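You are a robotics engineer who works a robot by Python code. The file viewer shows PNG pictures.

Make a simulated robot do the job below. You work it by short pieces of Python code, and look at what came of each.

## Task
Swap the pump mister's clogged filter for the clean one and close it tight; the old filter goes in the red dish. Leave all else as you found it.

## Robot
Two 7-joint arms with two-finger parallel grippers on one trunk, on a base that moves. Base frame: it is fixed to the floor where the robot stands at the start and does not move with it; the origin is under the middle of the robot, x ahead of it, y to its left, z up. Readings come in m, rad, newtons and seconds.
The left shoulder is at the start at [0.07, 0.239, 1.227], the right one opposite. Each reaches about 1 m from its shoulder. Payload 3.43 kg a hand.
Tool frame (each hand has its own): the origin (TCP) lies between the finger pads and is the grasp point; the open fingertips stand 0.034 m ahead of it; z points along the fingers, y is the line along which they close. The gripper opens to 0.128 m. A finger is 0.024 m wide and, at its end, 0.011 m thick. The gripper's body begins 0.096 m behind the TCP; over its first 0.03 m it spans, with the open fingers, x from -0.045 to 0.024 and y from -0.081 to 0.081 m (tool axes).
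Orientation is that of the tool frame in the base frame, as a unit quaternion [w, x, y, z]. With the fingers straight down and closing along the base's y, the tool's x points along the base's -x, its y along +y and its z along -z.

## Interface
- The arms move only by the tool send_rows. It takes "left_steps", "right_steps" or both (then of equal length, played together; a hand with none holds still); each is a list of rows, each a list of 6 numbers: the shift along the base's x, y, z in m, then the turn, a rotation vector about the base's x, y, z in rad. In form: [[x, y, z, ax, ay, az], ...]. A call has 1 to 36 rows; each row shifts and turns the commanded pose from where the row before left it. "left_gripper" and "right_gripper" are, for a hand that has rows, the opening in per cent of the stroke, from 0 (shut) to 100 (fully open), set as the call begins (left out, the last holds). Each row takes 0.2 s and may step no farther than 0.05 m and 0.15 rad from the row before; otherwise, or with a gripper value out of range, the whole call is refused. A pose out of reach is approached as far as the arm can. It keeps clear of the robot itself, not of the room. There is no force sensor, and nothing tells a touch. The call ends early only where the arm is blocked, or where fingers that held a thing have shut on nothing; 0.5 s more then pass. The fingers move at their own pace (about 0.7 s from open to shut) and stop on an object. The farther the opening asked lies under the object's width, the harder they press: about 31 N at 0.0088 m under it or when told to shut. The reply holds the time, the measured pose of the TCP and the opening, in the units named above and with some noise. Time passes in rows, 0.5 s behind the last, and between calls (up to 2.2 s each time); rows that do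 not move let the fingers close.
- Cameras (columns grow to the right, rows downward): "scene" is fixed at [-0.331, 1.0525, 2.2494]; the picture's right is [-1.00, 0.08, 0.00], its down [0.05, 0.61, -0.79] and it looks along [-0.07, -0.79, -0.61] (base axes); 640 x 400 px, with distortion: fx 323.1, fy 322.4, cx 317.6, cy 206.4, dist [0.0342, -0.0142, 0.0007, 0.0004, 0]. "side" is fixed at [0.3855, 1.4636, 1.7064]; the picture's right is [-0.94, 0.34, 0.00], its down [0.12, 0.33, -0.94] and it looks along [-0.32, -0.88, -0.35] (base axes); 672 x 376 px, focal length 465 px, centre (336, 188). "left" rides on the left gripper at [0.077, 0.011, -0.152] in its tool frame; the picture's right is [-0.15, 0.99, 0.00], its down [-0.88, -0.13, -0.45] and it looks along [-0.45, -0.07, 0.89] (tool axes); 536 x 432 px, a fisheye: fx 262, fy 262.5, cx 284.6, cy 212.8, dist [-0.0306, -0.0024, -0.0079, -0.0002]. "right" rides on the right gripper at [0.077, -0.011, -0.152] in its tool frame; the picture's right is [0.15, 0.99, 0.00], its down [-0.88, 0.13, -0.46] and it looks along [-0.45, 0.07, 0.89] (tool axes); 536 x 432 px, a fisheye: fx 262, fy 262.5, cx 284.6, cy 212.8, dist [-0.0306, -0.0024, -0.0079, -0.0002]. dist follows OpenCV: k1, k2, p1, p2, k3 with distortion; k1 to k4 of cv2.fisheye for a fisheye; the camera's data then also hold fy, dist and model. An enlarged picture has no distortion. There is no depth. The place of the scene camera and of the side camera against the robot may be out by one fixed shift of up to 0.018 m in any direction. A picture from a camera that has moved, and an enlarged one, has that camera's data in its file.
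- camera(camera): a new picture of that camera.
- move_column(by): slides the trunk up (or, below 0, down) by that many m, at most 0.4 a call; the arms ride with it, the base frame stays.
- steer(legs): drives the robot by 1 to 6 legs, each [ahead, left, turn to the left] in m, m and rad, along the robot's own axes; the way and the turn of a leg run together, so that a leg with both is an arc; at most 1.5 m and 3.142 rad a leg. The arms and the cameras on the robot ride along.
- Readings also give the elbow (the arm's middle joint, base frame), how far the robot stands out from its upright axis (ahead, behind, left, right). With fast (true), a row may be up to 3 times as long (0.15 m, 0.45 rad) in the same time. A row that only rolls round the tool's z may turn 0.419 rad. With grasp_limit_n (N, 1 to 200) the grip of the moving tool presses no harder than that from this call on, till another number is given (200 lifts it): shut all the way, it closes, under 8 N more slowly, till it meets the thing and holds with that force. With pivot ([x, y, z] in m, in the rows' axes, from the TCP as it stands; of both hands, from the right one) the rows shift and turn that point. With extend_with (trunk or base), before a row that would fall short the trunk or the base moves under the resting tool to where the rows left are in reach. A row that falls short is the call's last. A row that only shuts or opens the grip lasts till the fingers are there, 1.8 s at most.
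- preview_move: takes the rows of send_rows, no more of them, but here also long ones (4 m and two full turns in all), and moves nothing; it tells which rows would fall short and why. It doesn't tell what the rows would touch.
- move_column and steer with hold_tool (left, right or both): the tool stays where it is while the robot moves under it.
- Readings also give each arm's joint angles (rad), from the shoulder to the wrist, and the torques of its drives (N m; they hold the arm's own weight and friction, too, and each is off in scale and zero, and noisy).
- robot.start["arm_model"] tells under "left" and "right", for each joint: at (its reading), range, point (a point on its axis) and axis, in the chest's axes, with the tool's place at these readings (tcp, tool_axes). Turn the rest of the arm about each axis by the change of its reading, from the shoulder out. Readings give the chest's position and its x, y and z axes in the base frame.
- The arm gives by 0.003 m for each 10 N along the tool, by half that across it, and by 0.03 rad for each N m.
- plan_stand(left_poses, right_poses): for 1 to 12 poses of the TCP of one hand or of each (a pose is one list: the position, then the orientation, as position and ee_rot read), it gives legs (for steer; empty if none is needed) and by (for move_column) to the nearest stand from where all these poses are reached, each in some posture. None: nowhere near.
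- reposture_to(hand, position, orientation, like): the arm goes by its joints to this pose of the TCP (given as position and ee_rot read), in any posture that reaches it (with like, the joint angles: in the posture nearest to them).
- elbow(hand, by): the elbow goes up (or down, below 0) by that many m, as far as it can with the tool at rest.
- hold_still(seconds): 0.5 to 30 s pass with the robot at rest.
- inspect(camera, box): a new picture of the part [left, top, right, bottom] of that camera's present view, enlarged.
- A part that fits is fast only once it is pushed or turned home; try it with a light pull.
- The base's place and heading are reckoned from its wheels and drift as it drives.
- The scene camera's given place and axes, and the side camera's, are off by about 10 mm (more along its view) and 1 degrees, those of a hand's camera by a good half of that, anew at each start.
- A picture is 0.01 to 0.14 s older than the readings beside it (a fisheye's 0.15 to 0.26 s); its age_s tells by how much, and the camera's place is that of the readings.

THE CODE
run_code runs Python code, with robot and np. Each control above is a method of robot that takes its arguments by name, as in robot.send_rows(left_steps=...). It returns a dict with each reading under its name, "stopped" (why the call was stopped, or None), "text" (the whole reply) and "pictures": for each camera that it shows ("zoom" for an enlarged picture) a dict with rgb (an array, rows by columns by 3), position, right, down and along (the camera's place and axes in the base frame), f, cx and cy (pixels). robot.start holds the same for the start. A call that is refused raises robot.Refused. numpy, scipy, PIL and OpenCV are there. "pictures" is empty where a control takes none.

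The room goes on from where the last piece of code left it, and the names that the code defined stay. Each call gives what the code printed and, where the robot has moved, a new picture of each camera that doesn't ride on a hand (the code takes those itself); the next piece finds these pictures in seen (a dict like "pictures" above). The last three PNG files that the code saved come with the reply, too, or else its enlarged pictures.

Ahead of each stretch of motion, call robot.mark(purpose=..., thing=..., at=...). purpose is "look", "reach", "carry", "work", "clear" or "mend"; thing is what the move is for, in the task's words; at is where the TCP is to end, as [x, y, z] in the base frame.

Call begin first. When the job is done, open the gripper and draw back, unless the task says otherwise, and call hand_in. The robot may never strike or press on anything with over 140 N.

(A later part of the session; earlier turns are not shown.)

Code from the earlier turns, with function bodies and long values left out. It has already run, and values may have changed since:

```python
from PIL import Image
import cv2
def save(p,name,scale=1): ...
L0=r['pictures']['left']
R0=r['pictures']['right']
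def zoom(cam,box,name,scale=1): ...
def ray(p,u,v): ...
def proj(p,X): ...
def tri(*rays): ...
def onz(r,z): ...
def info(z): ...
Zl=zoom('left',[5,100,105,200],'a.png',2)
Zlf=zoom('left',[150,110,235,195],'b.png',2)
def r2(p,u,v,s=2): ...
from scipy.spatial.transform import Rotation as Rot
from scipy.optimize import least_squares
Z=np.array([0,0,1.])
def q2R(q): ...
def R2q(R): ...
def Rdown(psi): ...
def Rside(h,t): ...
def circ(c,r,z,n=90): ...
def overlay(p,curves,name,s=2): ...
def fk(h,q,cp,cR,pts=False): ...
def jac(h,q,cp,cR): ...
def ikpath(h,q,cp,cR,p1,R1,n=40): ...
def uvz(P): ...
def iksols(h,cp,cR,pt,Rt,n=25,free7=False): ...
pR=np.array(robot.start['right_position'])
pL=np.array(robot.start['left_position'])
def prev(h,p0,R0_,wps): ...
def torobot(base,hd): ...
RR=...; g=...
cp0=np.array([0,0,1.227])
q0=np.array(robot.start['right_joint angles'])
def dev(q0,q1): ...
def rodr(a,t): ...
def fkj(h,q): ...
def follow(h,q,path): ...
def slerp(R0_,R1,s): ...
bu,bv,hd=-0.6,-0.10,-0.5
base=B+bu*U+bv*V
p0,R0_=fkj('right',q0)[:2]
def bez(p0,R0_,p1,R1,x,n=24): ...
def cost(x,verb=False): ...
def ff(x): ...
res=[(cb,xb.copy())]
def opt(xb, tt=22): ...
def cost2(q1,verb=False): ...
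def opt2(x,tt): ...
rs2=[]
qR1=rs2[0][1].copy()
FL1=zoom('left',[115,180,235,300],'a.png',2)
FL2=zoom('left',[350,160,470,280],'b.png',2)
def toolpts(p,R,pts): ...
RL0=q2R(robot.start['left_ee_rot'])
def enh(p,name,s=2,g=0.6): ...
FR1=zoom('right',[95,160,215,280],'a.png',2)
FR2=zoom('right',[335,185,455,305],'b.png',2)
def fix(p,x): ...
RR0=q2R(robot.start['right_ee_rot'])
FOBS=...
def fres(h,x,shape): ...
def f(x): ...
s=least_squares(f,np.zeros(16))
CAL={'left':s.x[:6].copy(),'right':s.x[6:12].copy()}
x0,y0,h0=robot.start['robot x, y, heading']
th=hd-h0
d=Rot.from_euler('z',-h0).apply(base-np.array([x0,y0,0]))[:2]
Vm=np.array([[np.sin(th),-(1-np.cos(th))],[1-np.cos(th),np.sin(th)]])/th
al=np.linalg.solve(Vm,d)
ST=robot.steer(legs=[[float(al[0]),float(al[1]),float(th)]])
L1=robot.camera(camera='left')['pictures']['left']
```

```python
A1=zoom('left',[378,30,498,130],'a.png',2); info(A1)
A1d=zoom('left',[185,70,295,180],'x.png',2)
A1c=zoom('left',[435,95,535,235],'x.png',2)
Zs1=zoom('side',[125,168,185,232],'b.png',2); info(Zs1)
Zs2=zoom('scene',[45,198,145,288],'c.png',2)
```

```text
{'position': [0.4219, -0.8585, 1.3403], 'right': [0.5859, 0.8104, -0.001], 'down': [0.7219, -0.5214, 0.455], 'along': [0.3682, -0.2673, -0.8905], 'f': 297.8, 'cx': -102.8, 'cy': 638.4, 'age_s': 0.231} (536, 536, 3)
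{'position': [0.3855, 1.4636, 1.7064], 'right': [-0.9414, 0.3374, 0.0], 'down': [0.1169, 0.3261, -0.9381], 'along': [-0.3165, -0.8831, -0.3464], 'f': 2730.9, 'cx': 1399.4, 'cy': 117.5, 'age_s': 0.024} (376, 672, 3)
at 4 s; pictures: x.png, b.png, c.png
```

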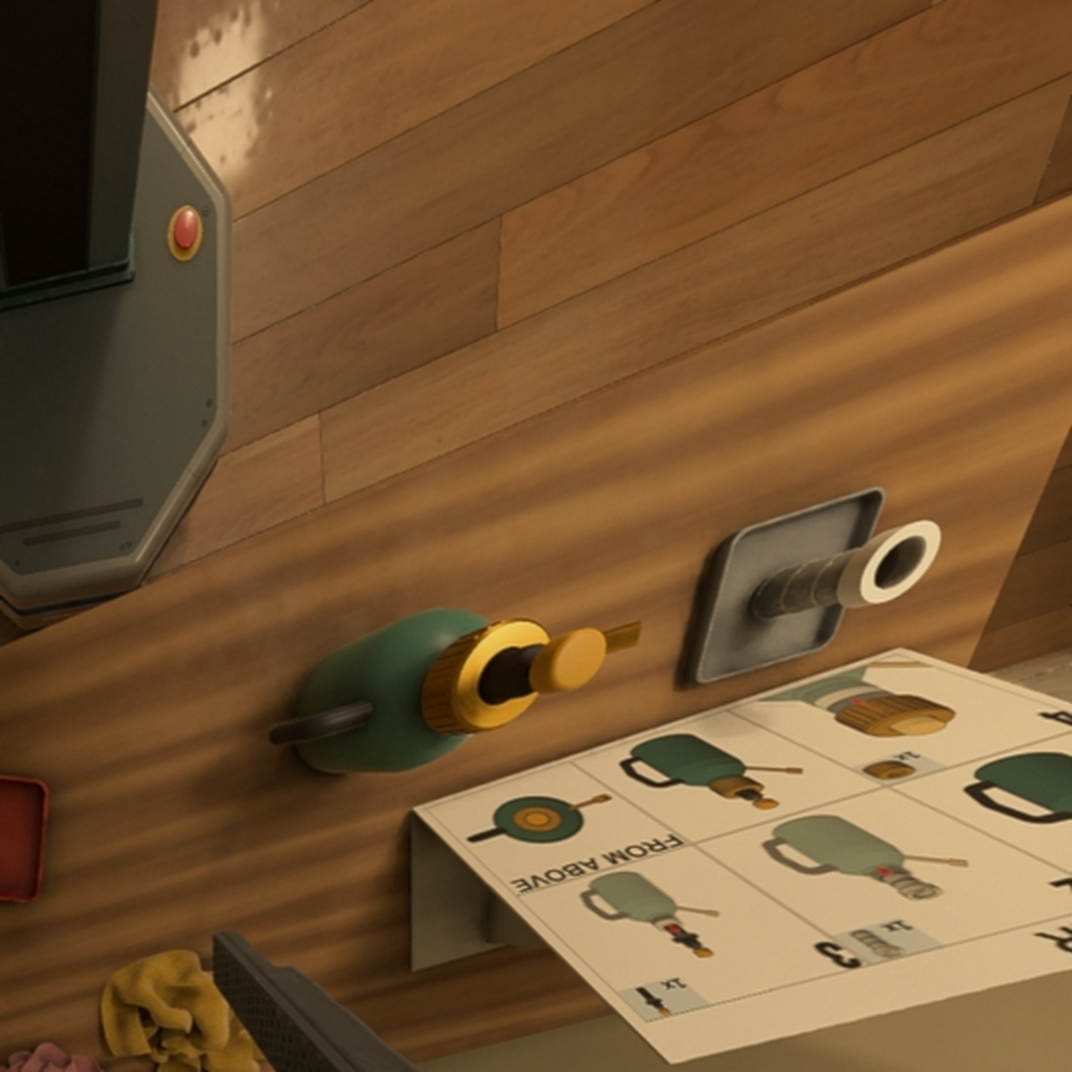

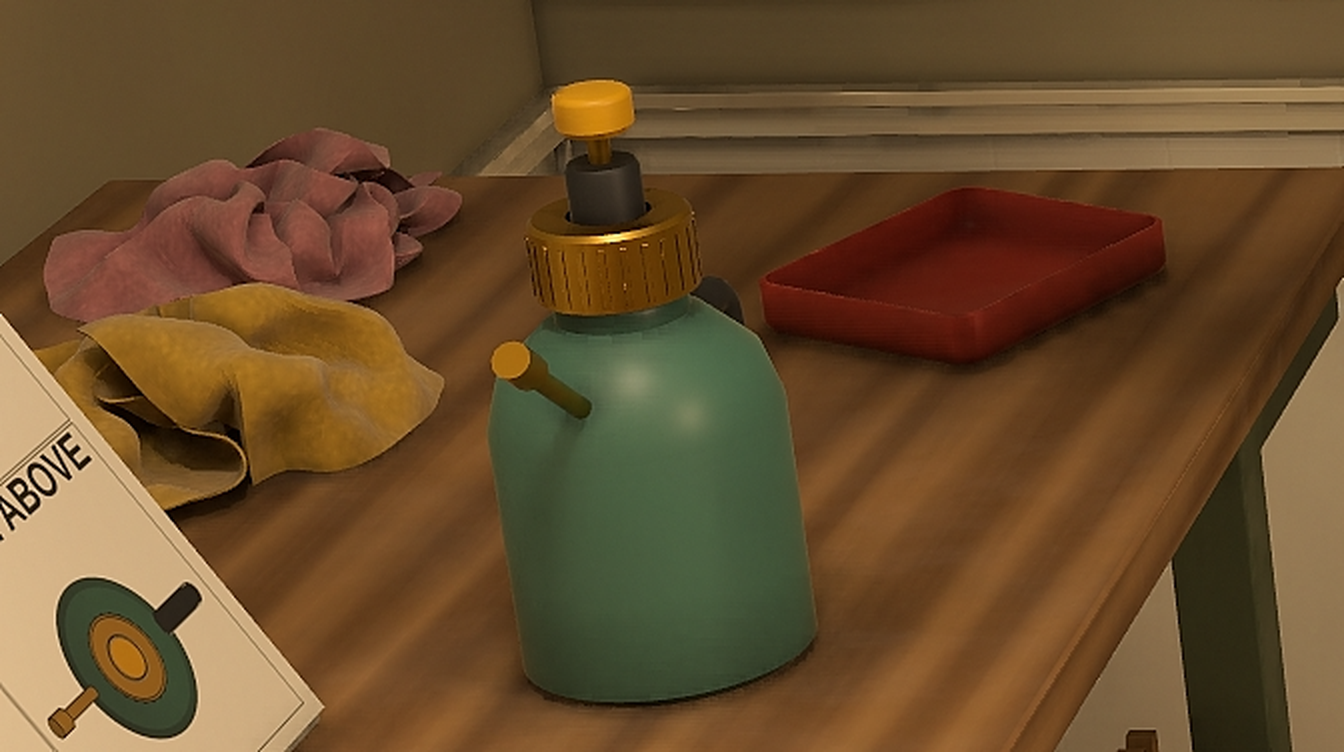

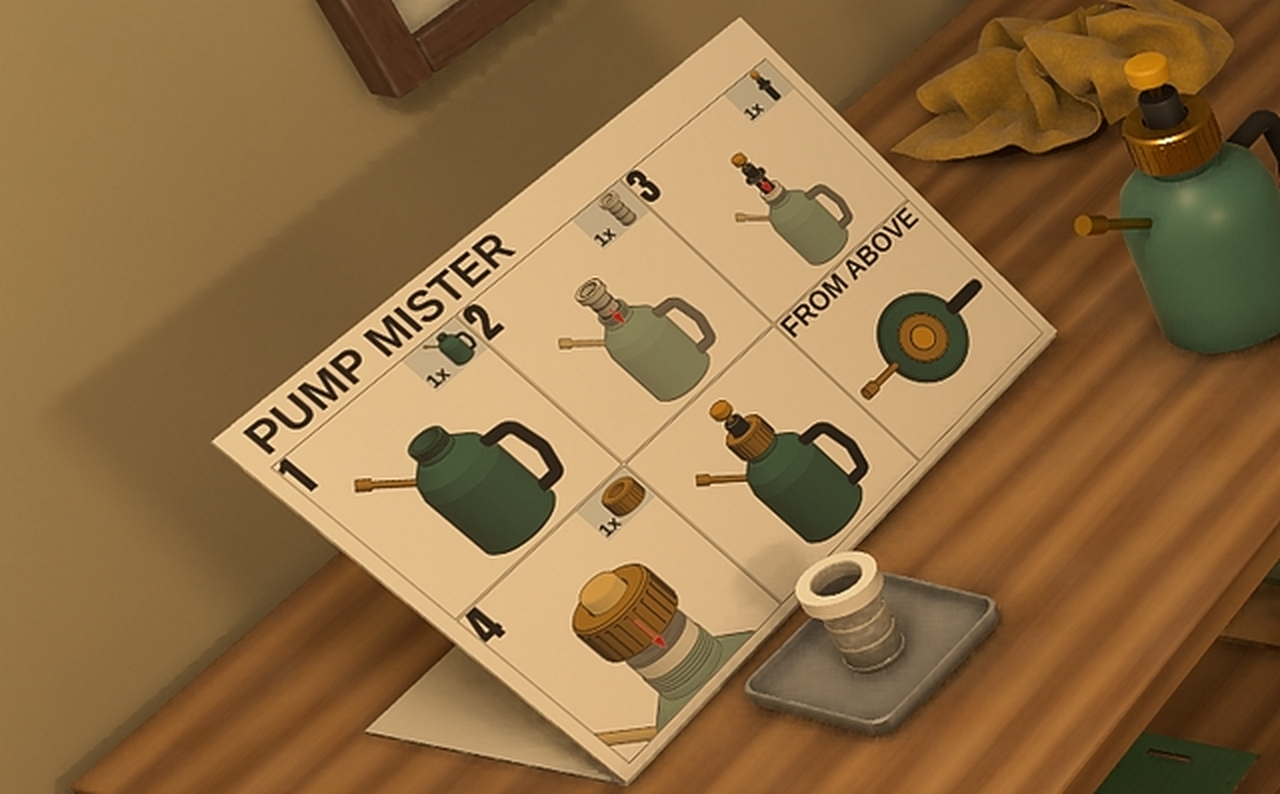

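```python
A1=zoom('left',[420,55,475,105],'a.png',2); info(A1)
save(A1d,'b.png',2)
def cl(p): return fix(p,CAL['left'])
def cr(p): return fix(p,CAL['right'])
print('knob',tri(r2(cl(A1c),579,658),r2(cl(Zl),130,912)))
print('filter',tri(r2(cl(A1c),900,562),r2(cl(Zlf),455,686)))
print('card corner',tri(r2(cl(A1c),413,808),r2(cl(Zl),622,1010)))
print('bench corner',tri(r2(cl(L1),291,193),r2(cr(R0),272,205)))
```

```text
{'position': [0.4219, -0.8585, 1.3403], 'right': [0.5859, 0.8104, -0.001], 'down': [0.7219, -0.5214, 0.455], 'along': [0.3682, -0.2673, -0.8905], 'f': 1008.6, 'cx': -625.9, 'cy': 997.0, 'age_s': 0.231} (536, 536, 3)
knob (array([ 0.52966277, -0.61008951,  1.04303559]), [0.005122357018122658, 0.005122357018122641])
filter (array([ 0.6658596 , -0.28471579,  0.8895925 ]), [0.003350542550227227, 0.003350542550227197])
card corner (array([ 0.65341857, -0.59037236,  0.82123679]), [0.0031744749813542705, 0.003174474981354338])
bench corner (array([ 0.21764141, -1.10286635,  0.79866808]), [0.0004632941816579873, 0.00046329418165822194])
at 4 s; pictures: a.png, b.png
```

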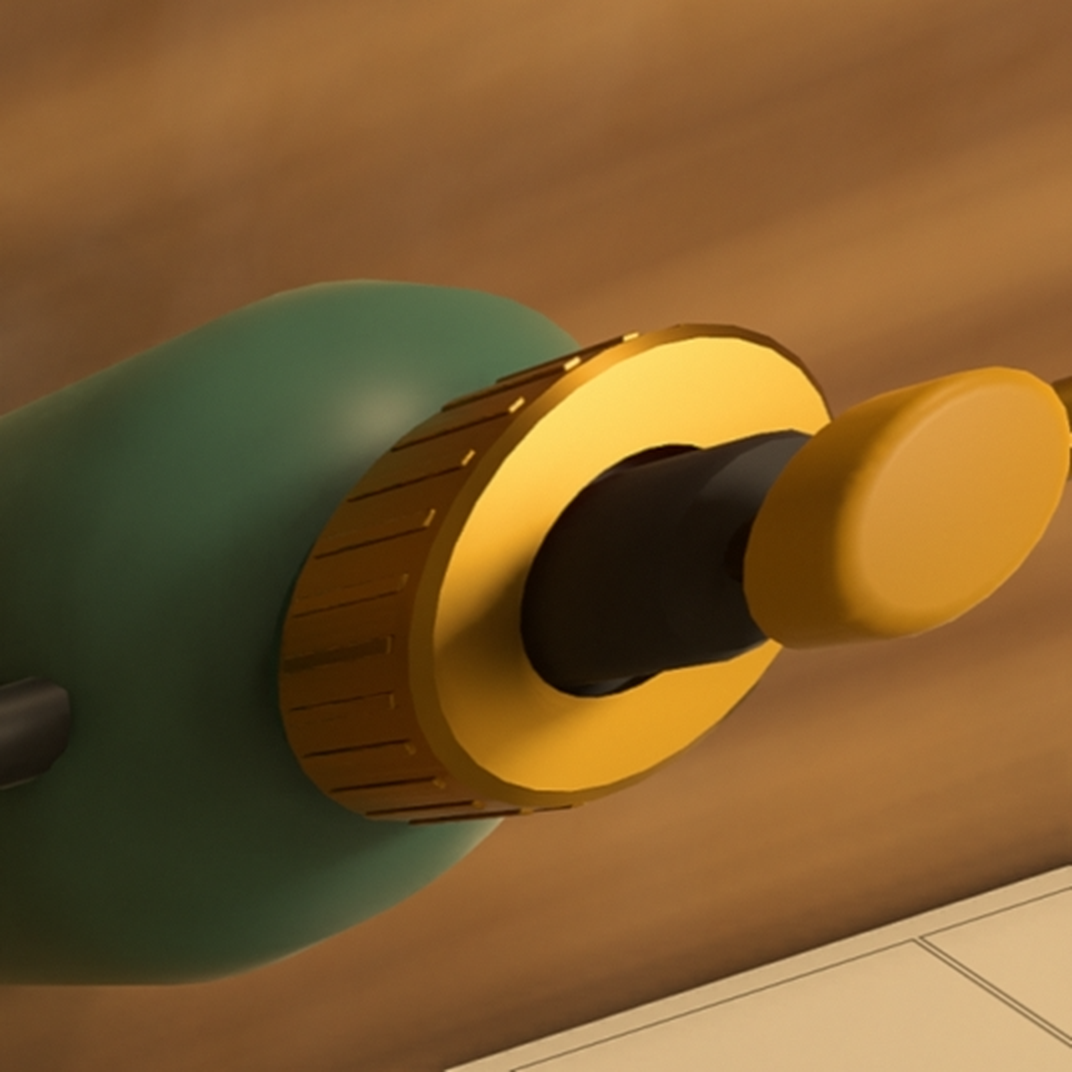

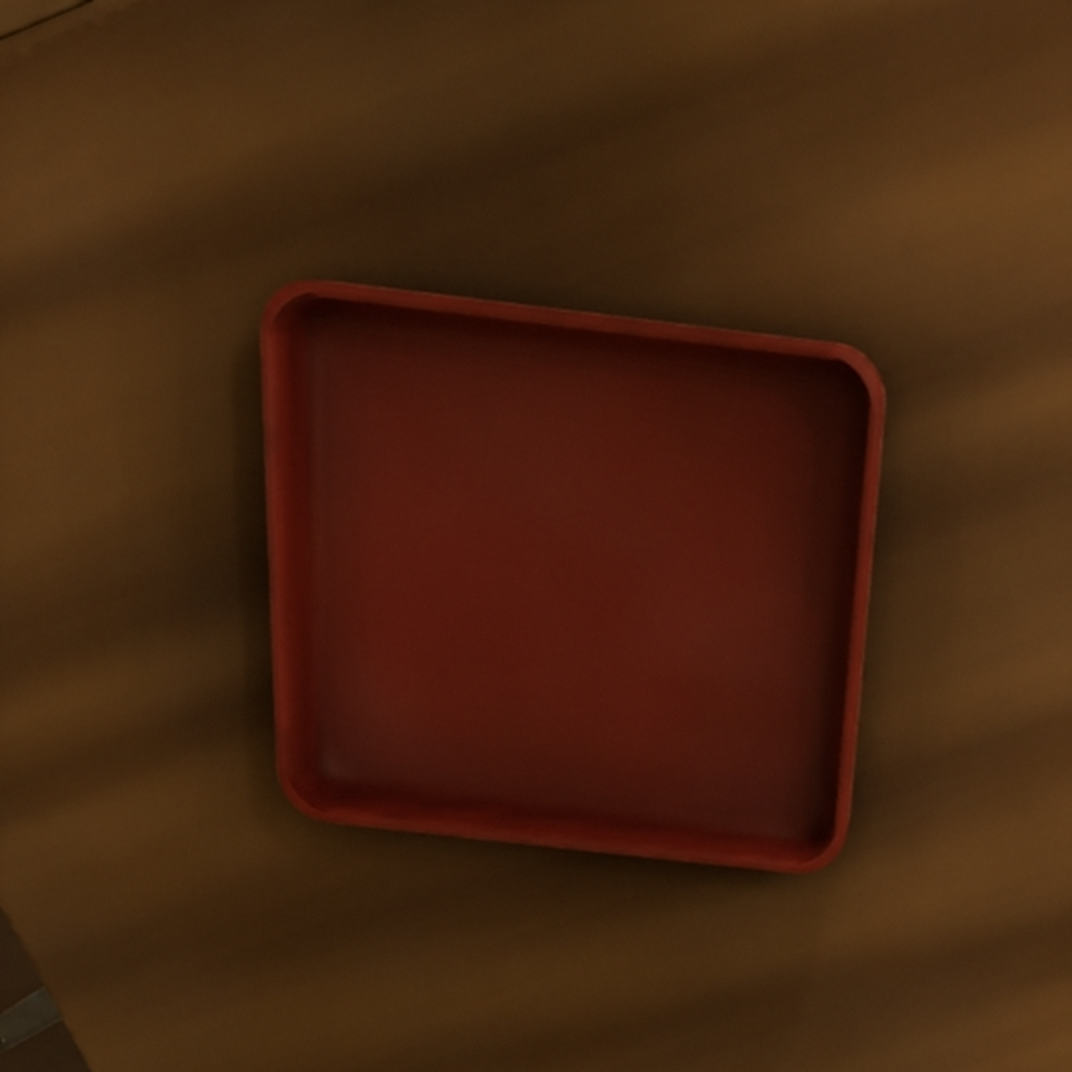

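```python
def chest(): return np.array(ST['chest position']),np.array(ST['chest axes']).T
def pose(h): return np.array(ST[h+'_position']),q2R(ST[h+'_ee_rot'])
def fl(x): return [float(v) for v in x]
def show(r=None):
    r=r or ST
    print('t',r['time'],'stopped',r['stopped'],'chest',r['chest position'])
    for h in ('left','right'): print(' ',h,r[h+'_position'],r[h+'_ee_rot'],'open',r[h+'_opening'],'\n    q',r[h+'_joint angles'],'\n    tau',r[h+'_joint torques'])
p1,R1=fk('right',qR1,*chest()); print(p1,uvz(p1))
robot.mark(purpose='reach',thing='pump mister',at=fl(g))
try:
    ST=robot.reposture_to(hand='right',position=fl(p1),orientation=fl(R2q(R1)),like=fl(qR1)); show()
except robot.Refused as e: print('refused',e)
```

```text
[-0.03682851 -1.37543638  1.05100803] [[-0.32, -0.898, 1.051]]
refused it found no way there; nothing moved
at 4 s; pictures: scene, side
```

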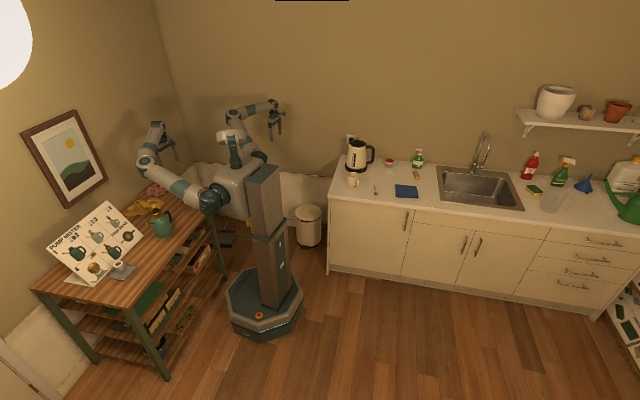

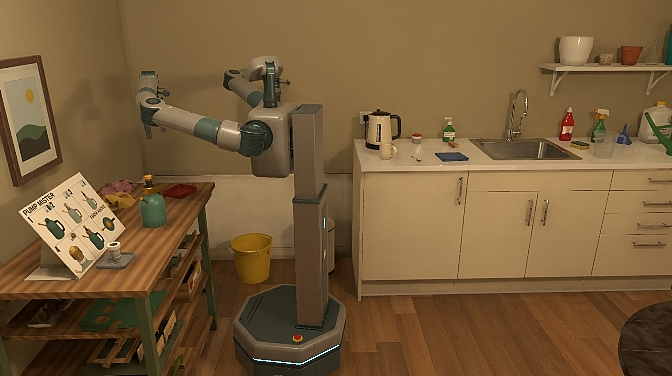

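```python
_c2=cost2
def cost2(q1,verb=False): return _c2(q1,verb)+5*max(0,0.35-q1[1])
b=opt2(np.array([0.3,0.4,0.6,2.0,2.3,0.4,1.6]),25); print(b[0]); cost2(b[1],True); qR2=b[1]
```

```text
1.9053206452354439
q1 [0.26 0.35 0.94 1.99 2.52 0.99 1.89] p [ 0.339 -0.85   1.079] z [ 0.08 -1.   -0.04] x [-1.   -0.08  0.05] dev 0.08 sink 0.00 L 0.23 0.92 R 1.86 3.14 mm 0.30 [ 0.39  0.31 -0.46  1.85  1.54 -1.05  2.24]
[[0.25, -0.79, 1.15], [0.24, -0.81, 1.14], [0.23, -0.83, 1.13], [0.23, -0.85, 1.13], [0.23, -0.87, 1.13], [0.24, -0.88, 1.13], [0.25, -0.89, 1.13], [0.27, -0.89, 1.13], [0.29, -0.88, 1.12], [0.32, -0.87, 1.11], [0.34, -0.85, 1.08]]
at 4 s; pictures: none, as the robot has not moved
```

```python
cpN,cRN=chest()
def tobase(p,R): return cRN@(p-cp0)+cpN,cRN@R
def torob(p,R): return cRN.T@(p-cpN)+cp0,cRN.T@R
B=np.array([0.533,-0.612,0]); g=B+Z*.88-RR[:,2]*0.012
pre=g-RR[:,2]*.17+Z*.03
pI,RI=torob(pre,RR)
def prevpath(P,Rs): return prev('right',*pose('right'),[tobase(p,R) for p,R in zip(P,Rs.as_matrix())]+[(g,RR)])
P,Rs=bez(p0,R0_,pI,RI,res[0][1]); prevpath(P,Rs)
q1=rs2[1][1]
ref=[fkj('right',q0+(q1-q0)*s)[:2] for s in np.linspace(0,1,16)[1:]]
P2,R2=bez(*ref[-1],pI,RI,np.zeros(12),9); ref+=list(zip(P2,R2.as_matrix()))
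prevpath(np.array([r[0] for r in ref]),Rot.from_matrix([r[1] for r in ref]))
print(follow('right',q0,ref)[1])
xs=least_squares(ff,np.zeros(12)).x; print(cost(xs))
res.append(opt(xs,40)); print(res[-1][0]); cost(res[-1][1],True)
P,Rs=bez(p0,R0_,pI,RI,res[-1][1]); prevpath(P,Rs)
```

```text
right : every row is in reach
right : every row is in reach
-0.20433806347009797
9.673884892101833
1.9398645151462879
[ 0.25 -0.79  1.15] [1.8  0.47 1.35 1.44 1.05 1.55 0.94] [ 0.42 -0.46  1.32] [ 0.33 -0.79  1.38]
[ 0.25 -0.78  1.16] [1.63 0.4  1.33 1.41 0.9  1.49 0.87] [ 0.45 -0.43  1.26] [ 0.4  -0.76  1.34]
[ 0.25 -0.77  1.16] [1.46 0.32 1.31 1.42 0.78 1.42 0.82] [ 0.46 -0.4   1.2 ] [ 0.45 -0.73  1.28]
[ 0.26 -0.76  1.17] [1.3  0.26 1.27 1.44 0.67 1.36 0.81] [ 0.46 -0.37  1.13] [ 0.48 -0.7   1.23]
[ 0.27 -0.75  1.17] [1.15 0.21 1.23 1.47 0.57 1.32 0.82] [ 0.45 -0.35  1.07] [ 0.5  -0.67  1.17]
[ 0.28 -0.73  1.18] [1.01 0.17 1.18 1.5  0.47 1.3  0.84] [ 0.43 -0.34  1.02] [ 0.5  -0.65  1.12]
[ 0.29 -0.71  1.19] [0.89 0.15 1.14 1.52 0.37 1.3  0.86] [ 0.4  -0.33  0.98] [ 0.49 -0.64  1.08]
[ 0.3  -0.68  1.2 ] [0.78 0.15 1.09 1.54 0.27 1.31 0.88] [ 0.37 -0.33  0.94] [ 0.48 -0.63  1.05]
[ 0.32 -0.65  1.21] [0.69 0.15 1.05 1.56 0.17 1.34 0.88] [ 0.35 -0.33  0.92] [ 0.47 -0.62  1.03]
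[ 0.33 -0.62  1.21] [0.61 0.15 1.   1.59 0.07 1.36 0.88] [ 0.32 -0.33  0.9 ] [ 0.46 -0.61  1.01]
[ 0.35 -0.59  1.22] [ 0.55  0.15  0.96  1.63 -0.03  1.38  0.86] [ 0.3  -0.33  0.88] [ 0.45 -0.6   1.  ]
[ 0.36 -0.55  1.22] [ 0.49  0.16  0.92  1.67 -0.14  1.4   0.84] [ 0.28 -0.33  0.87] [ 0.44 -0.6   1.  ]
[ 0.38 -0.51  1.22] [ 0.44  0.16  0.88  1.72 -0.25  1.41  0.8 ] [ 0.26 -0.33  0.86] [ 0.43 -0.58  1.  ]
[ 0.4  -0.47  1.22] [ 0.4   0.15  0.84  1.77 -0.37  1.42  0.76] [ 0.25 -0.33  0.85] [ 0.43 -0.57  1.01]
[ 0.41 -0.43  1.22] [ 0.37  0.14  0.8   1.83 -0.49  1.42  0.72] [ 0.24 -0.32  0.84] [ 0.42 -0.55  1.01]
[ 0.43 -0.39  1.21] [ 0.34  0.13  0.75  1.89 -0.62  1.43  0.66] [ 0.23 -0.31  0.84] [ 0.42 -0.53  1.02]
[ 0.45 -0.34  1.19] [ 0.32  0.1   0.7   1.95 -0.76  1.44  0.59] [ 0.22 -0.3   0.83] [ 0.42 -0.5   1.02]
[ 0.46 -0.29  1.18] [ 0.31  0.07  0.64  2.   -0.9   1.47  0.49] [ 0.22 -0.29  0.83] [ 0.43 -0.47  1.03]
[ 0.48 -0.24  1.15] [ 0.3   0.02  0.58  2.03 -1.04  1.51  0.36] [ 0.22 -0.27  0.83] [ 0.43 -0.44  1.03]
[ 0.49 -0.19  1.12] [ 0.29 -0.03  0.5   2.05 -1.2   1.56  0.18] [ 0.22 -0.24  0.83] [ 0.44 -0.4   1.02]
[ 0.5  -0.13  1.09] [ 0.28 -0.08  0.42  2.05 -1.36  1.61 -0.04] [ 0.21 -0.22  0.83] [ 0.46 -0.36  1.02]
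[ 0.51 -0.08  1.05] [ 0.27 -0.12  0.32  2.02 -1.53  1.65 -0.32] [ 0.21 -0.2   0.83] [ 0.47 -0.31  1.01]
[ 0.52 -0.03  1.  ] [ 0.25 -0.15  0.2   1.98 -1.71  1.67 -0.65] [ 0.2  -0.18  0.82] [ 0.49 -0.26  0.99]
[0.53 0.03 0.94] [ 0.25 -0.15  0.04  1.92 -1.92  1.64 -0.99] [ 0.2  -0.18  0.82] [ 0.5  -0.2   0.98]
0.965168406175572 5.456913522255115 5.20529860139375 2.4518127228478903e-07
right : every row is in reach
at 4 s; pictures: scene, side
```

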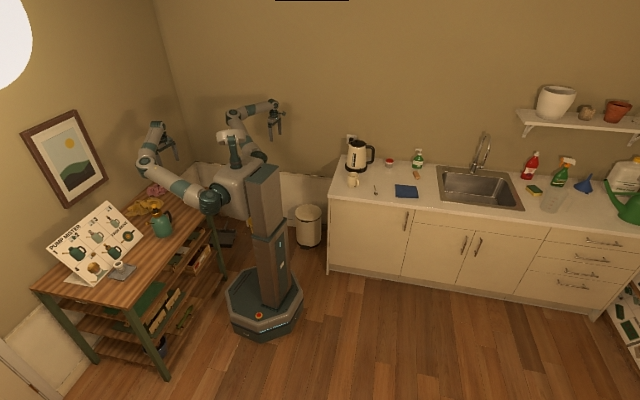

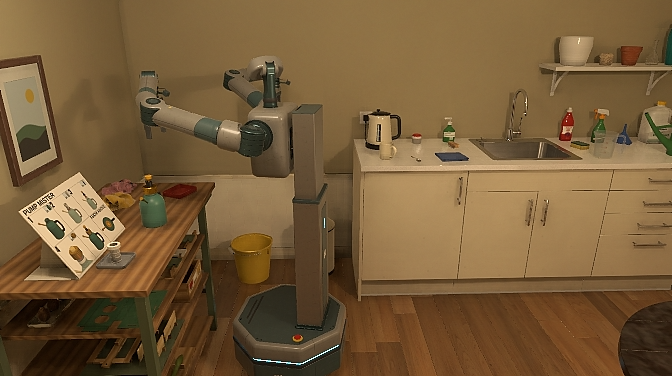

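```python
def plen(x):
    P,Rs=bez(p0,R0_,pI,RI,x)
    return np.linalg.norm(np.diff(np.vstack([p0,P]),axis=0),axis=1).sum(),(Rs[1:]*Rs[:-1].inv()).magnitude().sum()+(Rs[0]*Rot.from_matrix(R0_).inv()).magnitude()
print(np.round(xs,2),np.round(res[-1][1],2))
for a,b_ in [(1,0),(.8,0),(.6,0),(.5,.5),(.4,.4),(.3,.3),(0,.7),(0,.55),(.2,.5)]:
    x=a*xs+b_*res[-1][1]; print(a,b_,np.round(plen(x),2),end=' '); prevpath(*bez(p0,R0_,pI,RI,x))
```

```text
[-0.44 -0.09  0.26 -0.15 -0.06  0.17  0.21  0.44  0.36  0.42  0.01 -0.15] [-0.11 -0.29  0.06  0.04 -0.18  0.4  -0.05  0.67  0.66  0.6   0.66 -0.26]
1 0 [1.09 3.38] right : every row is in reach
0.8 0 [1.02 2.98] right : right hand would fall short: row 17, 18, 19, 20, 21, 22, 23, 24, 25 (row 17: joint 3, 6 at its end (1 is at the shoulder); short by 0.009 m and 0.017 rad; another posture of the arm reaches the last pose; with extend_with the robot looks for a place from which the rows are in reach)
0.6 0 [0.96 2.63] right : right hand would fall short: row 18, 19, 20, 21, 22, 23, 24, 25 (row 18: joint 3, 6 at its end (1 is at the shoulder); short by 0.006 m and 0.017 rad; another posture of the arm reaches the last pose; with extend_with the robot looks for a place from which the rows are in reach)
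0.5 0.5 [1.   4.33] right : every row is in reach
0.4 0.4 [0.96 3.73] right : every row is in reach
0.3 0.3 [0.92 3.13] right : right hand would fall short: row 11, 12, 13, 14, 15, 16, 17, 18, 19, 20, 21, 22, 23, 24, 25 (row 11: joint 6 at its end (1 is at the shoulder); short by 0.022 m and 0.087 rad; another posture of the arm reaches the last pose; with extend_with the robot looks for a place from which the rows are in reach)
0 0.7 [0.93 4.26] right : right hand would fall short: row 11, 12, 13, 14, 15, 16, 17, 18, 19, 20, 21, 22, 23, 24, 25 (row 11: joint 6 at its end (1 is at the shoulder); short by 0.017 m and 0.087 rad; another posture of the arm reaches the last pose; with extend_with the robot looks for a place from which the rows are in reach)
0 0.55 [0.91 3.63] right : right hand would fall short: row 10, 11, 12, 13, 14, 15, 16, 17, 18, 19, 20, 21, 22, 23, 24, 25 (row 10: joint 6 at its end (1 is at the shoulder); short by 0.024 m and 0.105 rad; another posture of the arm reaches the last pose; with extend_with the robot looks for a place from which the rows are in reach)
0.2 0.5 [0.93 3.78] right : right hand would fall short: row 11, 12, 13, 14, 15, 16, 17, 18, 19, 20, 21, 22, 23, 24, 25 (row 11: joint 6 at its end (1 is at the shoulder); short by 0.024 m and 0.087 rad; another posture of the arm reaches the last pose; with extend_with the robot looks for a place from which the rows are in reach)
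at 4 s; pictures: scene, side
```

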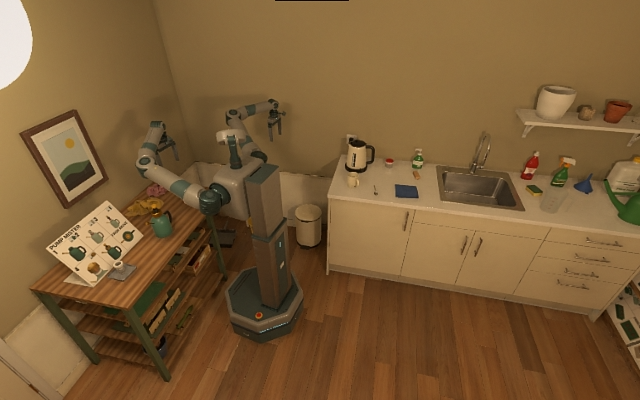

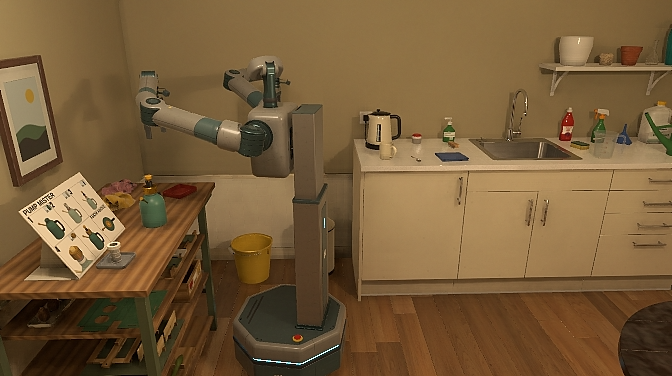

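```python
from scipy.spatial.transform import Slerp
CMD={h:pose(h) for h in ('left','right')}
def dense(pa,Ra,pb,Rb=None,w=None,n=200):
    S=np.linspace(0,1,n+1)[:,None]
    if w is None: w=Rot.from_matrix(Rb@Ra.T).as_rotvec()
    return pa+(pb-pa)*S, Rot.from_rotvec(S*w)*Rot.from_matrix(Ra)
def mkrows(paths,dp=0.045,dr=0.14,ease=True,nmin=1):
    n=len(next(iter(paths.values()))[0]); c=np.zeros(n-1)
    for P,Rs in paths.values():
        c=np.maximum(c,np.maximum(np.linalg.norm(np.diff(P,axis=0),axis=1)/dp,(Rs[1:]*Rs[:-1].inv()).magnitude()/dr))
    c=np.r_[0,np.cumsum(c+1e-12)]; N=max(nmin,int(np.ceil(c[-1]+(1.0 if ease else 0))))
    wgt=np.ones(N)
    if ease and N>2: wgt[0]=wgt[-1]=0.5
    t=np.r_[0,np.cumsum(wgt)]/wgt.sum()*c[-1]; t[-1]=c[-1]; out={}
    for h,(P,Rs) in paths.items():
        Pi=np.stack([np.interp(t,c,P[:,k]) for k in range(3)],1); Ri=Slerp(c,Rs)(t)
        out[h+'_steps']=np.hstack([np.diff(Pi,axis=0),(Ri[1:]*Ri[:-1].inv()).as_rotvec()]).tolist()
    return out
def run(paths,dp=0.045,dr=0.14,ease=True,nmin=1,check=True,quiet=False,**kw):
    global ST
    rows=mkrows(paths,dp,dr,ease,nmin); N=len(next(iter(rows.values()))); assert N<=36,N
    if check:
        t=robot.preview_move(**rows)['text']
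        assert 'every row is in reach' in t,t
    ST=robot.send_rows(**rows,**kw)
    for h,(P,Rs) in paths.items(): CMD[h]=(P[-1].copy(),Rs[-1].as_matrix())
    if not quiet: print(N,'rows'); show(); errs()
    return ST
def errs():
    for h in CMD:
        p,R=pose(h); print('  err',h,np.round((p-CMD[h][0])*1000,1),np.round(Rot.from_matrix(R@CMD[h][1].T).as_rotvec()*1000,1))
def yaw(R): return np.arctan2(-R[1,0],-R[0,0])
x=0.55*xs+0.4*res[-1][1]
pa,Ra=torob(*CMD['right'])
P,Rs=bez(pa,Ra,pI,RI,x,200); P=np.vstack([pa,P]); Rs=Rot.concatenate([Rot.from_matrix([Ra]),Rs])
Pr=(P-cp0)@cRN.T+cpN; Rr=Rot.from_matrix(cRN)*Rs
print(uvz(Pr[::20])); print(uvz((Pr-Rr.apply([0,0,0.236]))[::20]))
pa,Ra=CMD['left']; PSI=yaw(Ra)-2.0
Pl,Rl=dense(pa,Ra,B+Z*1.17,Rdown(PSI))
robot.mark(purpose='reach',thing='pump mister',at=fl(g))
run({'left':(Pl,Rl),'right':(Pr,Rr)},dp=0.048,dr=0.147,left_gripper=70)
print(ST['pictures'].keys())
L2=robot.camera(camera='left')['pictures']['left']; save(L2,'a.png',2)
R2_=robot.camera(camera='right')['pictures']['right']; save(R2_,'b.png',2)
```

```text
[[-0.475, -0.929, 1.15], [-0.51, -0.883, 1.177], [-0.517, -0.83, 1.198], [-0.5, -0.77, 1.21], [-0.463, -0.702, 1.214], [-0.411, -0.628, 1.206], [-0.347, -0.547, 1.185], [-0.276, -0.461, 1.15], [-0.2, -0.369, 1.098], [-0.126, -0.272, 1.03], [-0.055, -0.17, 0.942]]
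[[-0.475, -0.929, 1.386], [-0.368, -0.931, 1.36], [-0.303, -0.891, 1.277], [-0.278, -0.847, 1.193], [-0.273, -0.811, 1.125], [-0.277, -0.774, 1.078], [-0.279, -0.727, 1.047], [-0.272, -0.663, 1.027], [-0.246, -0.583, 1.009], [-0.197, -0.494, 0.992], [-0.127, -0.392, 0.983]]
31 rows
t 11.1 stopped None chest [-0.054, -0.5376, 1.2281]
  left [0.5317, -0.6106, 1.1698] [0.002, 0.945, 0.326, -0.002] open 0.09 
    q [1.859, 0.721, -1.473, 1.855, 1.864, -1.775, -0.822] 
    tau [22.75, -2.37, 9.44, -1.91, 0.19, -0.19, 0.13]
  right [0.427, -0.7556, 0.9405] [-0.294, 0.68, 0.351, 0.572] open 0.1279 
    q [0.236, -0.098, -0.014, 1.929, -1.887, 1.574, -0.976] 
    tau [14.65, -2.51, 2.19, 7.17, 1.18, -0.39, -0.11]
  err left [-1.3  1.4 -0.2] [-5.1  2.5  1.6]
  err right [-2.   2.4 -1.1] [ 0.3 -2.3 -0.1]
dict_keys([])
at 11 s; pictures: scene, side, a.png, b.png
```

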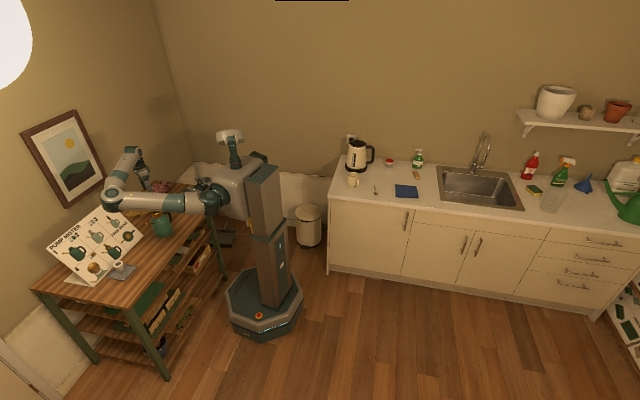

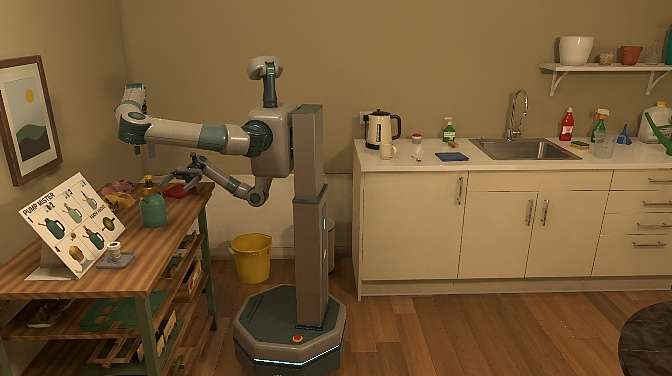

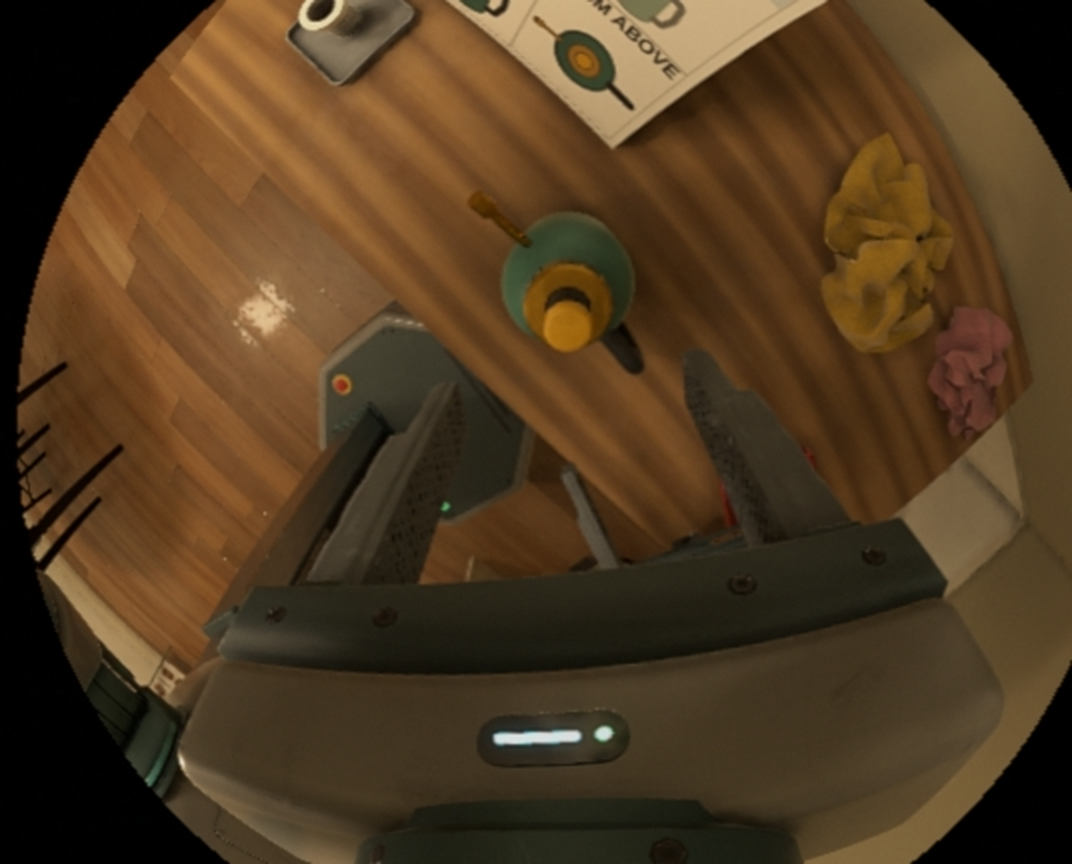

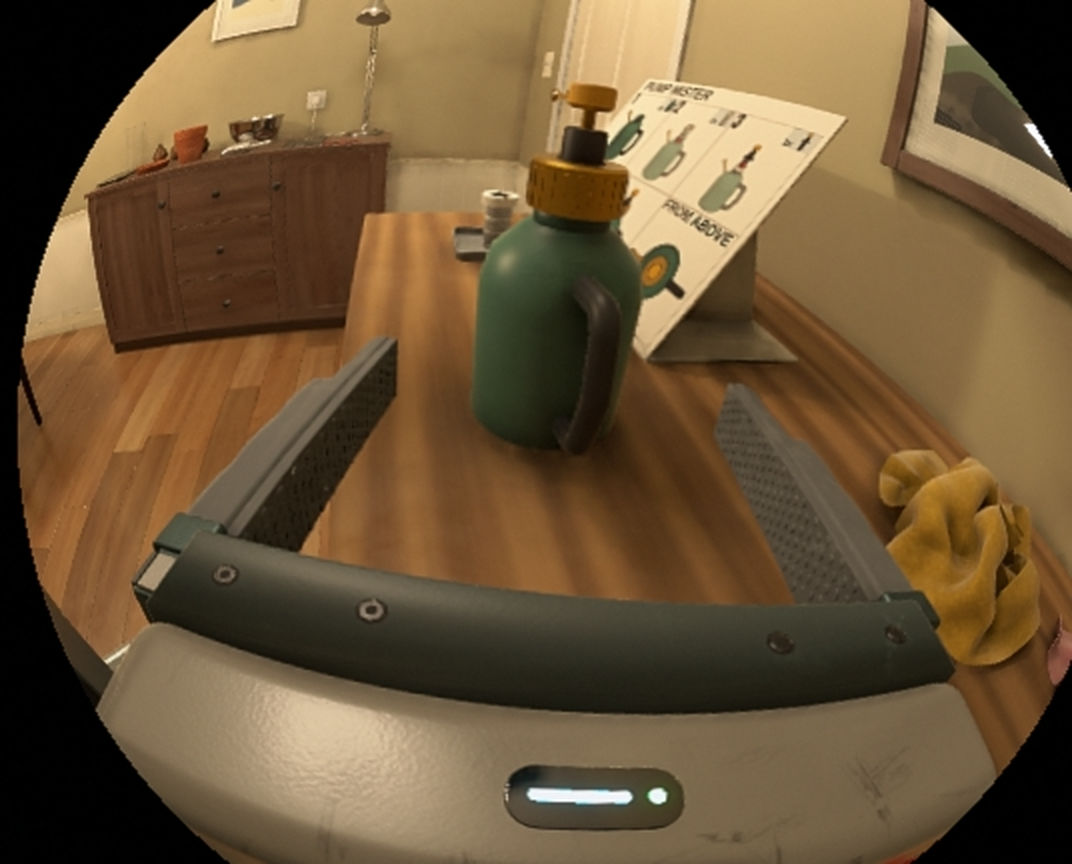

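```python
A2=zoom('left',[235,92,335,192],'a.png',2)
C2=zoom('right',[243,35,333,125],'b.png',2)
C2b=zoom('right',[210,95,345,230],'c.png',2)
A2f=robot.inspect(camera='left',box=[140,0,210,50])['pictures']['zoom']
A2c=robot.inspect(camera='left',box=[260,0,350,85])['pictures']['zoom']
C2c=robot.inspect(camera='right',box=[305,60,425,190])['pictures']['zoom']
print(ST['text'])
```

```text
time: 11.1
left_position: [0.5317, -0.6106, 1.1698]
left_ee_rot: [0.002, 0.945, 0.326, -0.002]
left_opening: 0.09
left_joint angles: [1.859, 0.721, -1.473, 1.855, 1.864, -1.775, -0.822]
left_joint torques: [22.75, -2.37, 9.44, -1.91, 0.19, -0.19, 0.13]
left_elbow: [0.5242, -0.2792, 1.3287]
right_position: [0.427, -0.7556, 0.9405]
right_ee_rot: [-0.294, 0.68, 0.351, 0.572]
right_opening: 0.1279
right_joint angles: [0.236, -0.098, -0.014, 1.929, -1.887, 1.574, -0.976]
right_joint torques: [14.65, -2.51, 2.19, 7.17, 1.18, -0.39, -0.11]
right_elbow: [0.026, -0.802, 0.8213]
left joints allow a turn about the tool's z of: [2.094, -4.189]
right joints allow a turn about the tool's z of: [0.524, -2.094]
trunk travel left (down, up): [-0.708, 0.232]
robot x, y, heading: [-0.0625, -0.5378, -0.485]
stands out: [0.627, 0.299, 0.572, 0.304]
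chest position: [-0.054, -0.5376, 1.2281]
chest axes: [[0.8865, -0.4627, -0.0035], [0.4627, 0.8865, -0.0009], [0.0036, -0.0008, 1.0]]
at 11 s; pictures: a.png, b.png, c.png
```

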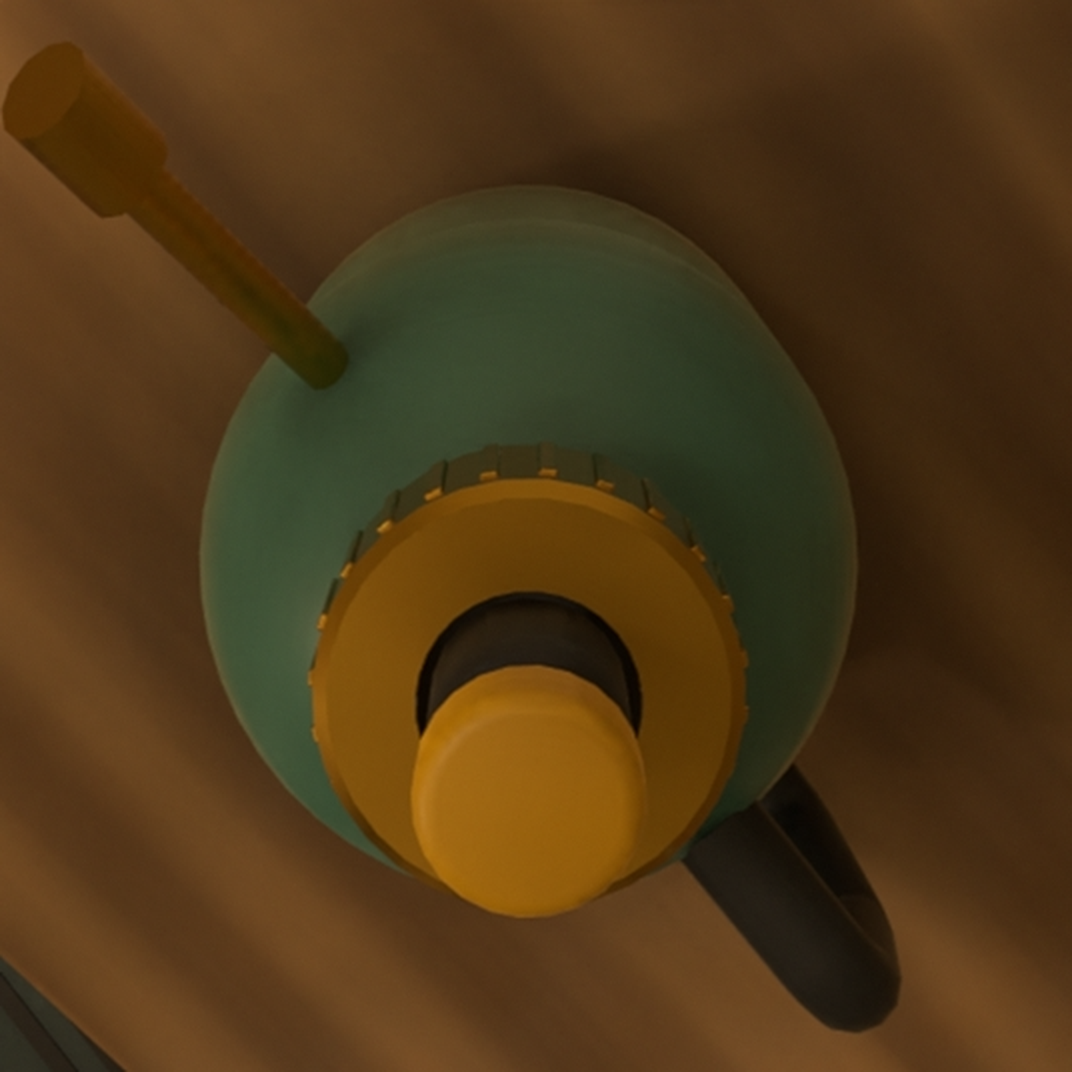

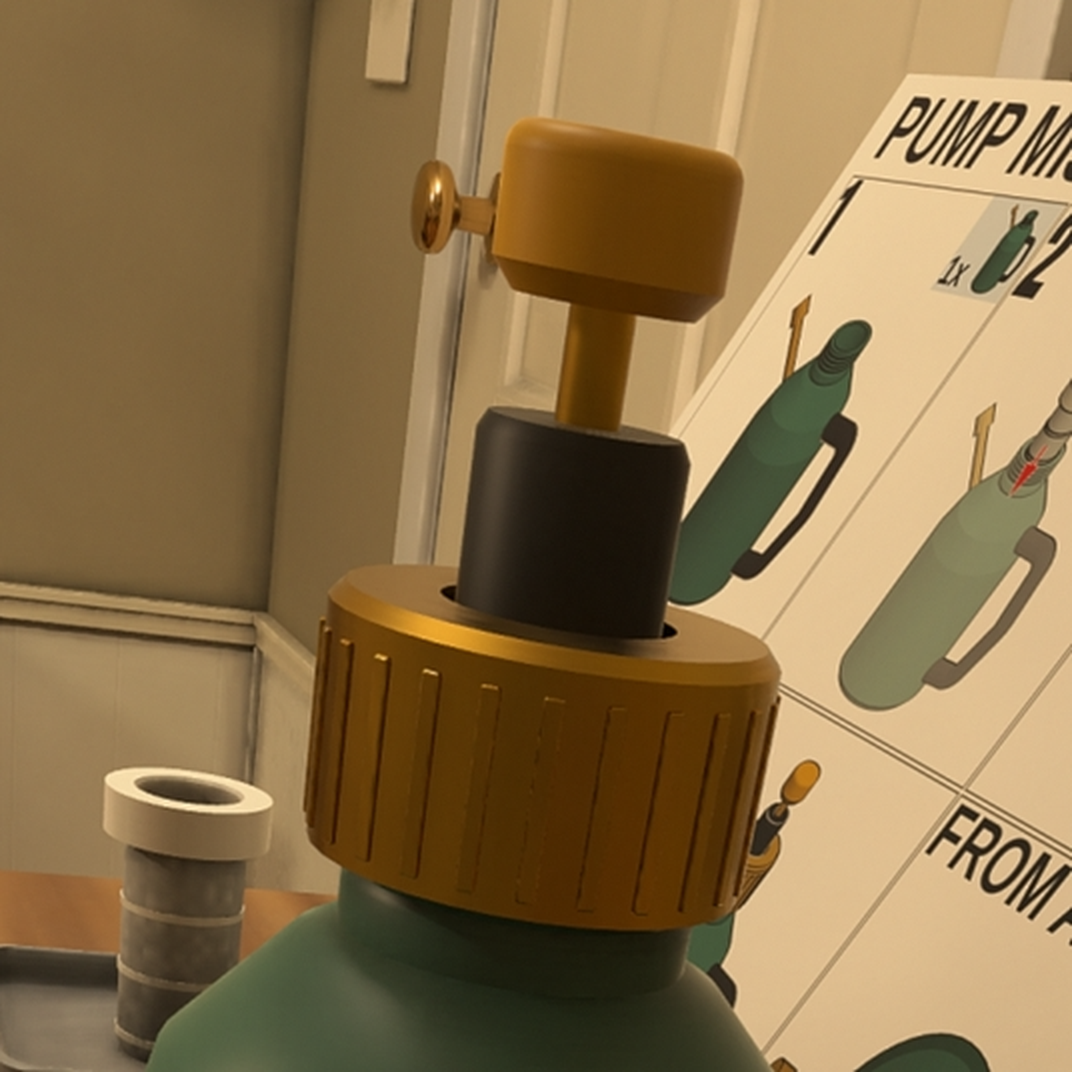

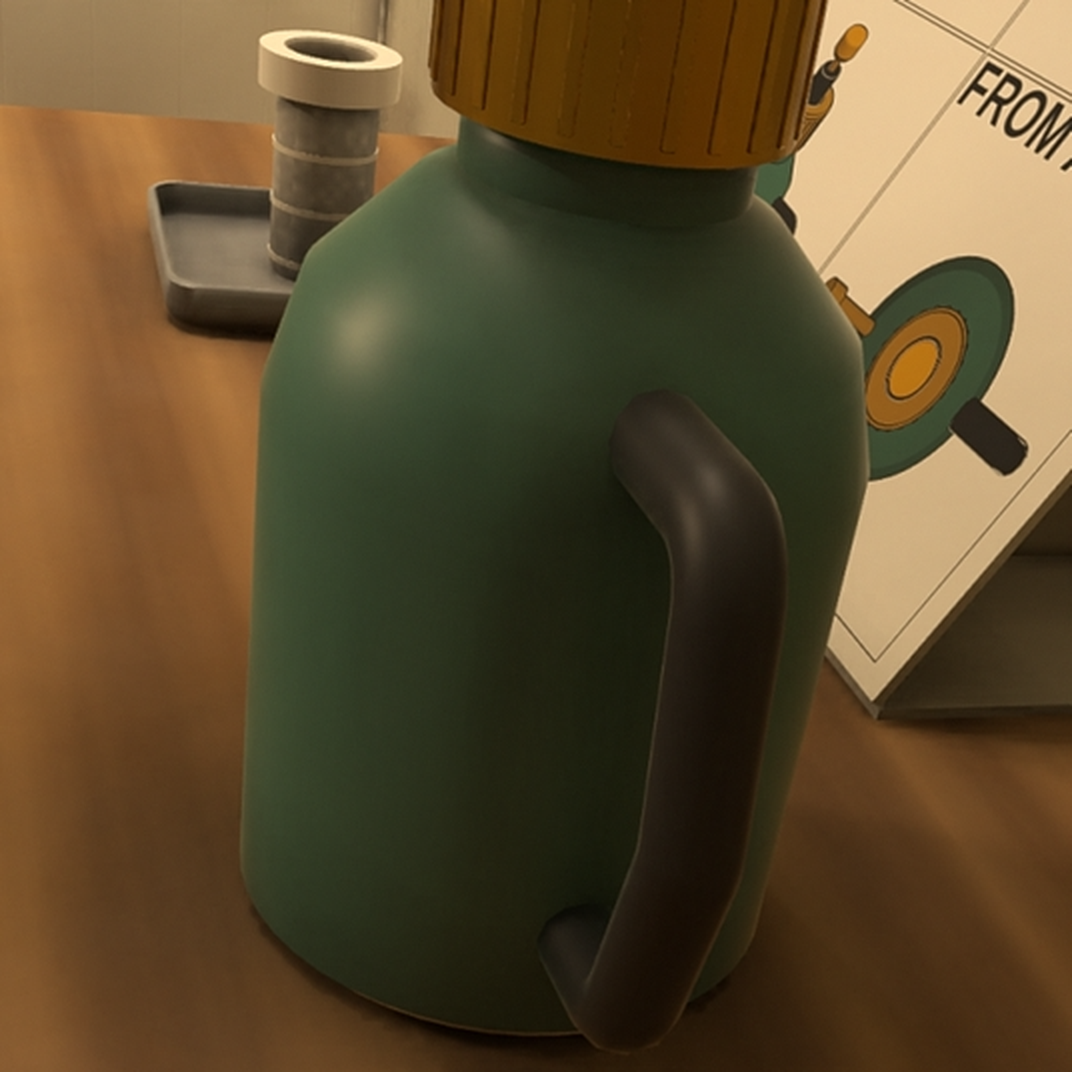

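```python
X,e=tri(r2(cl(A2),528.5,702),r2(cr(C2),560,612),r2(cl(A1),631,568)); print('hole',X,e)
print('hole L only',tri(r2(cl(A2),528.5,702),r2(cl(A1),631,568)))
X,e=tri(r2(cl(A2),528.5,702),r2(cr(C2),560,612)); print('hole',X,e)
print('knob',tri(r2(cl(A2),529,810),r2(cr(C2),636,140),r2(cl(A1),962,500)))
print('filter',tri(r2(cl(A1c),900,562),r2(cr(C2),188,790),r2(cl(L2),318,13)))
print('filter',tri(r2(cr(C2),188,790),r2(cl(L2),318,13)))
print('handle',tri(r2(cl(A2),850,985),r2(cr(C2b),725,510)))
c=X; zc=X[2]
mod=[circ(c,0.0155,zc),circ(c,0.03,zc-0.002),circ(c,0.03,zc-0.03),circ(c,0.015,zc+0.052),circ(c,0.015,zc+0.04),circ(c,0.0135,zc+0.02),circ(c,0.053,0.807),circ(c,0.053,0.915)]
overlay(cl(A2),mod,'a.png'); overlay(cr(C2),mod,'b.png'); overlay(cr(C2b),mod,'c.png')
```

```text
hole [ 0.53160648 -0.61084264  0.99994527] [0.002823576312775891, 0.0007858394816832472, 0.003422960110959171]
hole L only (array([ 0.53179865, -0.61076942,  0.99853004]), [0.0030660698959772453, 0.003066069895977038])
hole [ 0.53055611 -0.60954027  1.00061286] [0.0011253021391623035, 0.0011253021391622537]
knob (array([ 0.53188846, -0.61102594,  1.04753383]), [0.0032353553859429027, 0.00030605817642080044, 0.003458127445105688])
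filter (array([ 0.66020791, -0.28975228,  0.89782541]), [0.0064823452408289215, 0.0025196390965653505, 0.003977516159036781])
filter (array([ 0.6575944 , -0.2878111 ,  0.89817271]), [0.0007405066194011525, 0.0007405066194010745])
handle (array([ 0.50205016, -0.68494325,  0.94182305]), [0.0006548988348109361, 0.0006548988348108221])
at 11 s; pictures: a.png, b.png, c.png
```

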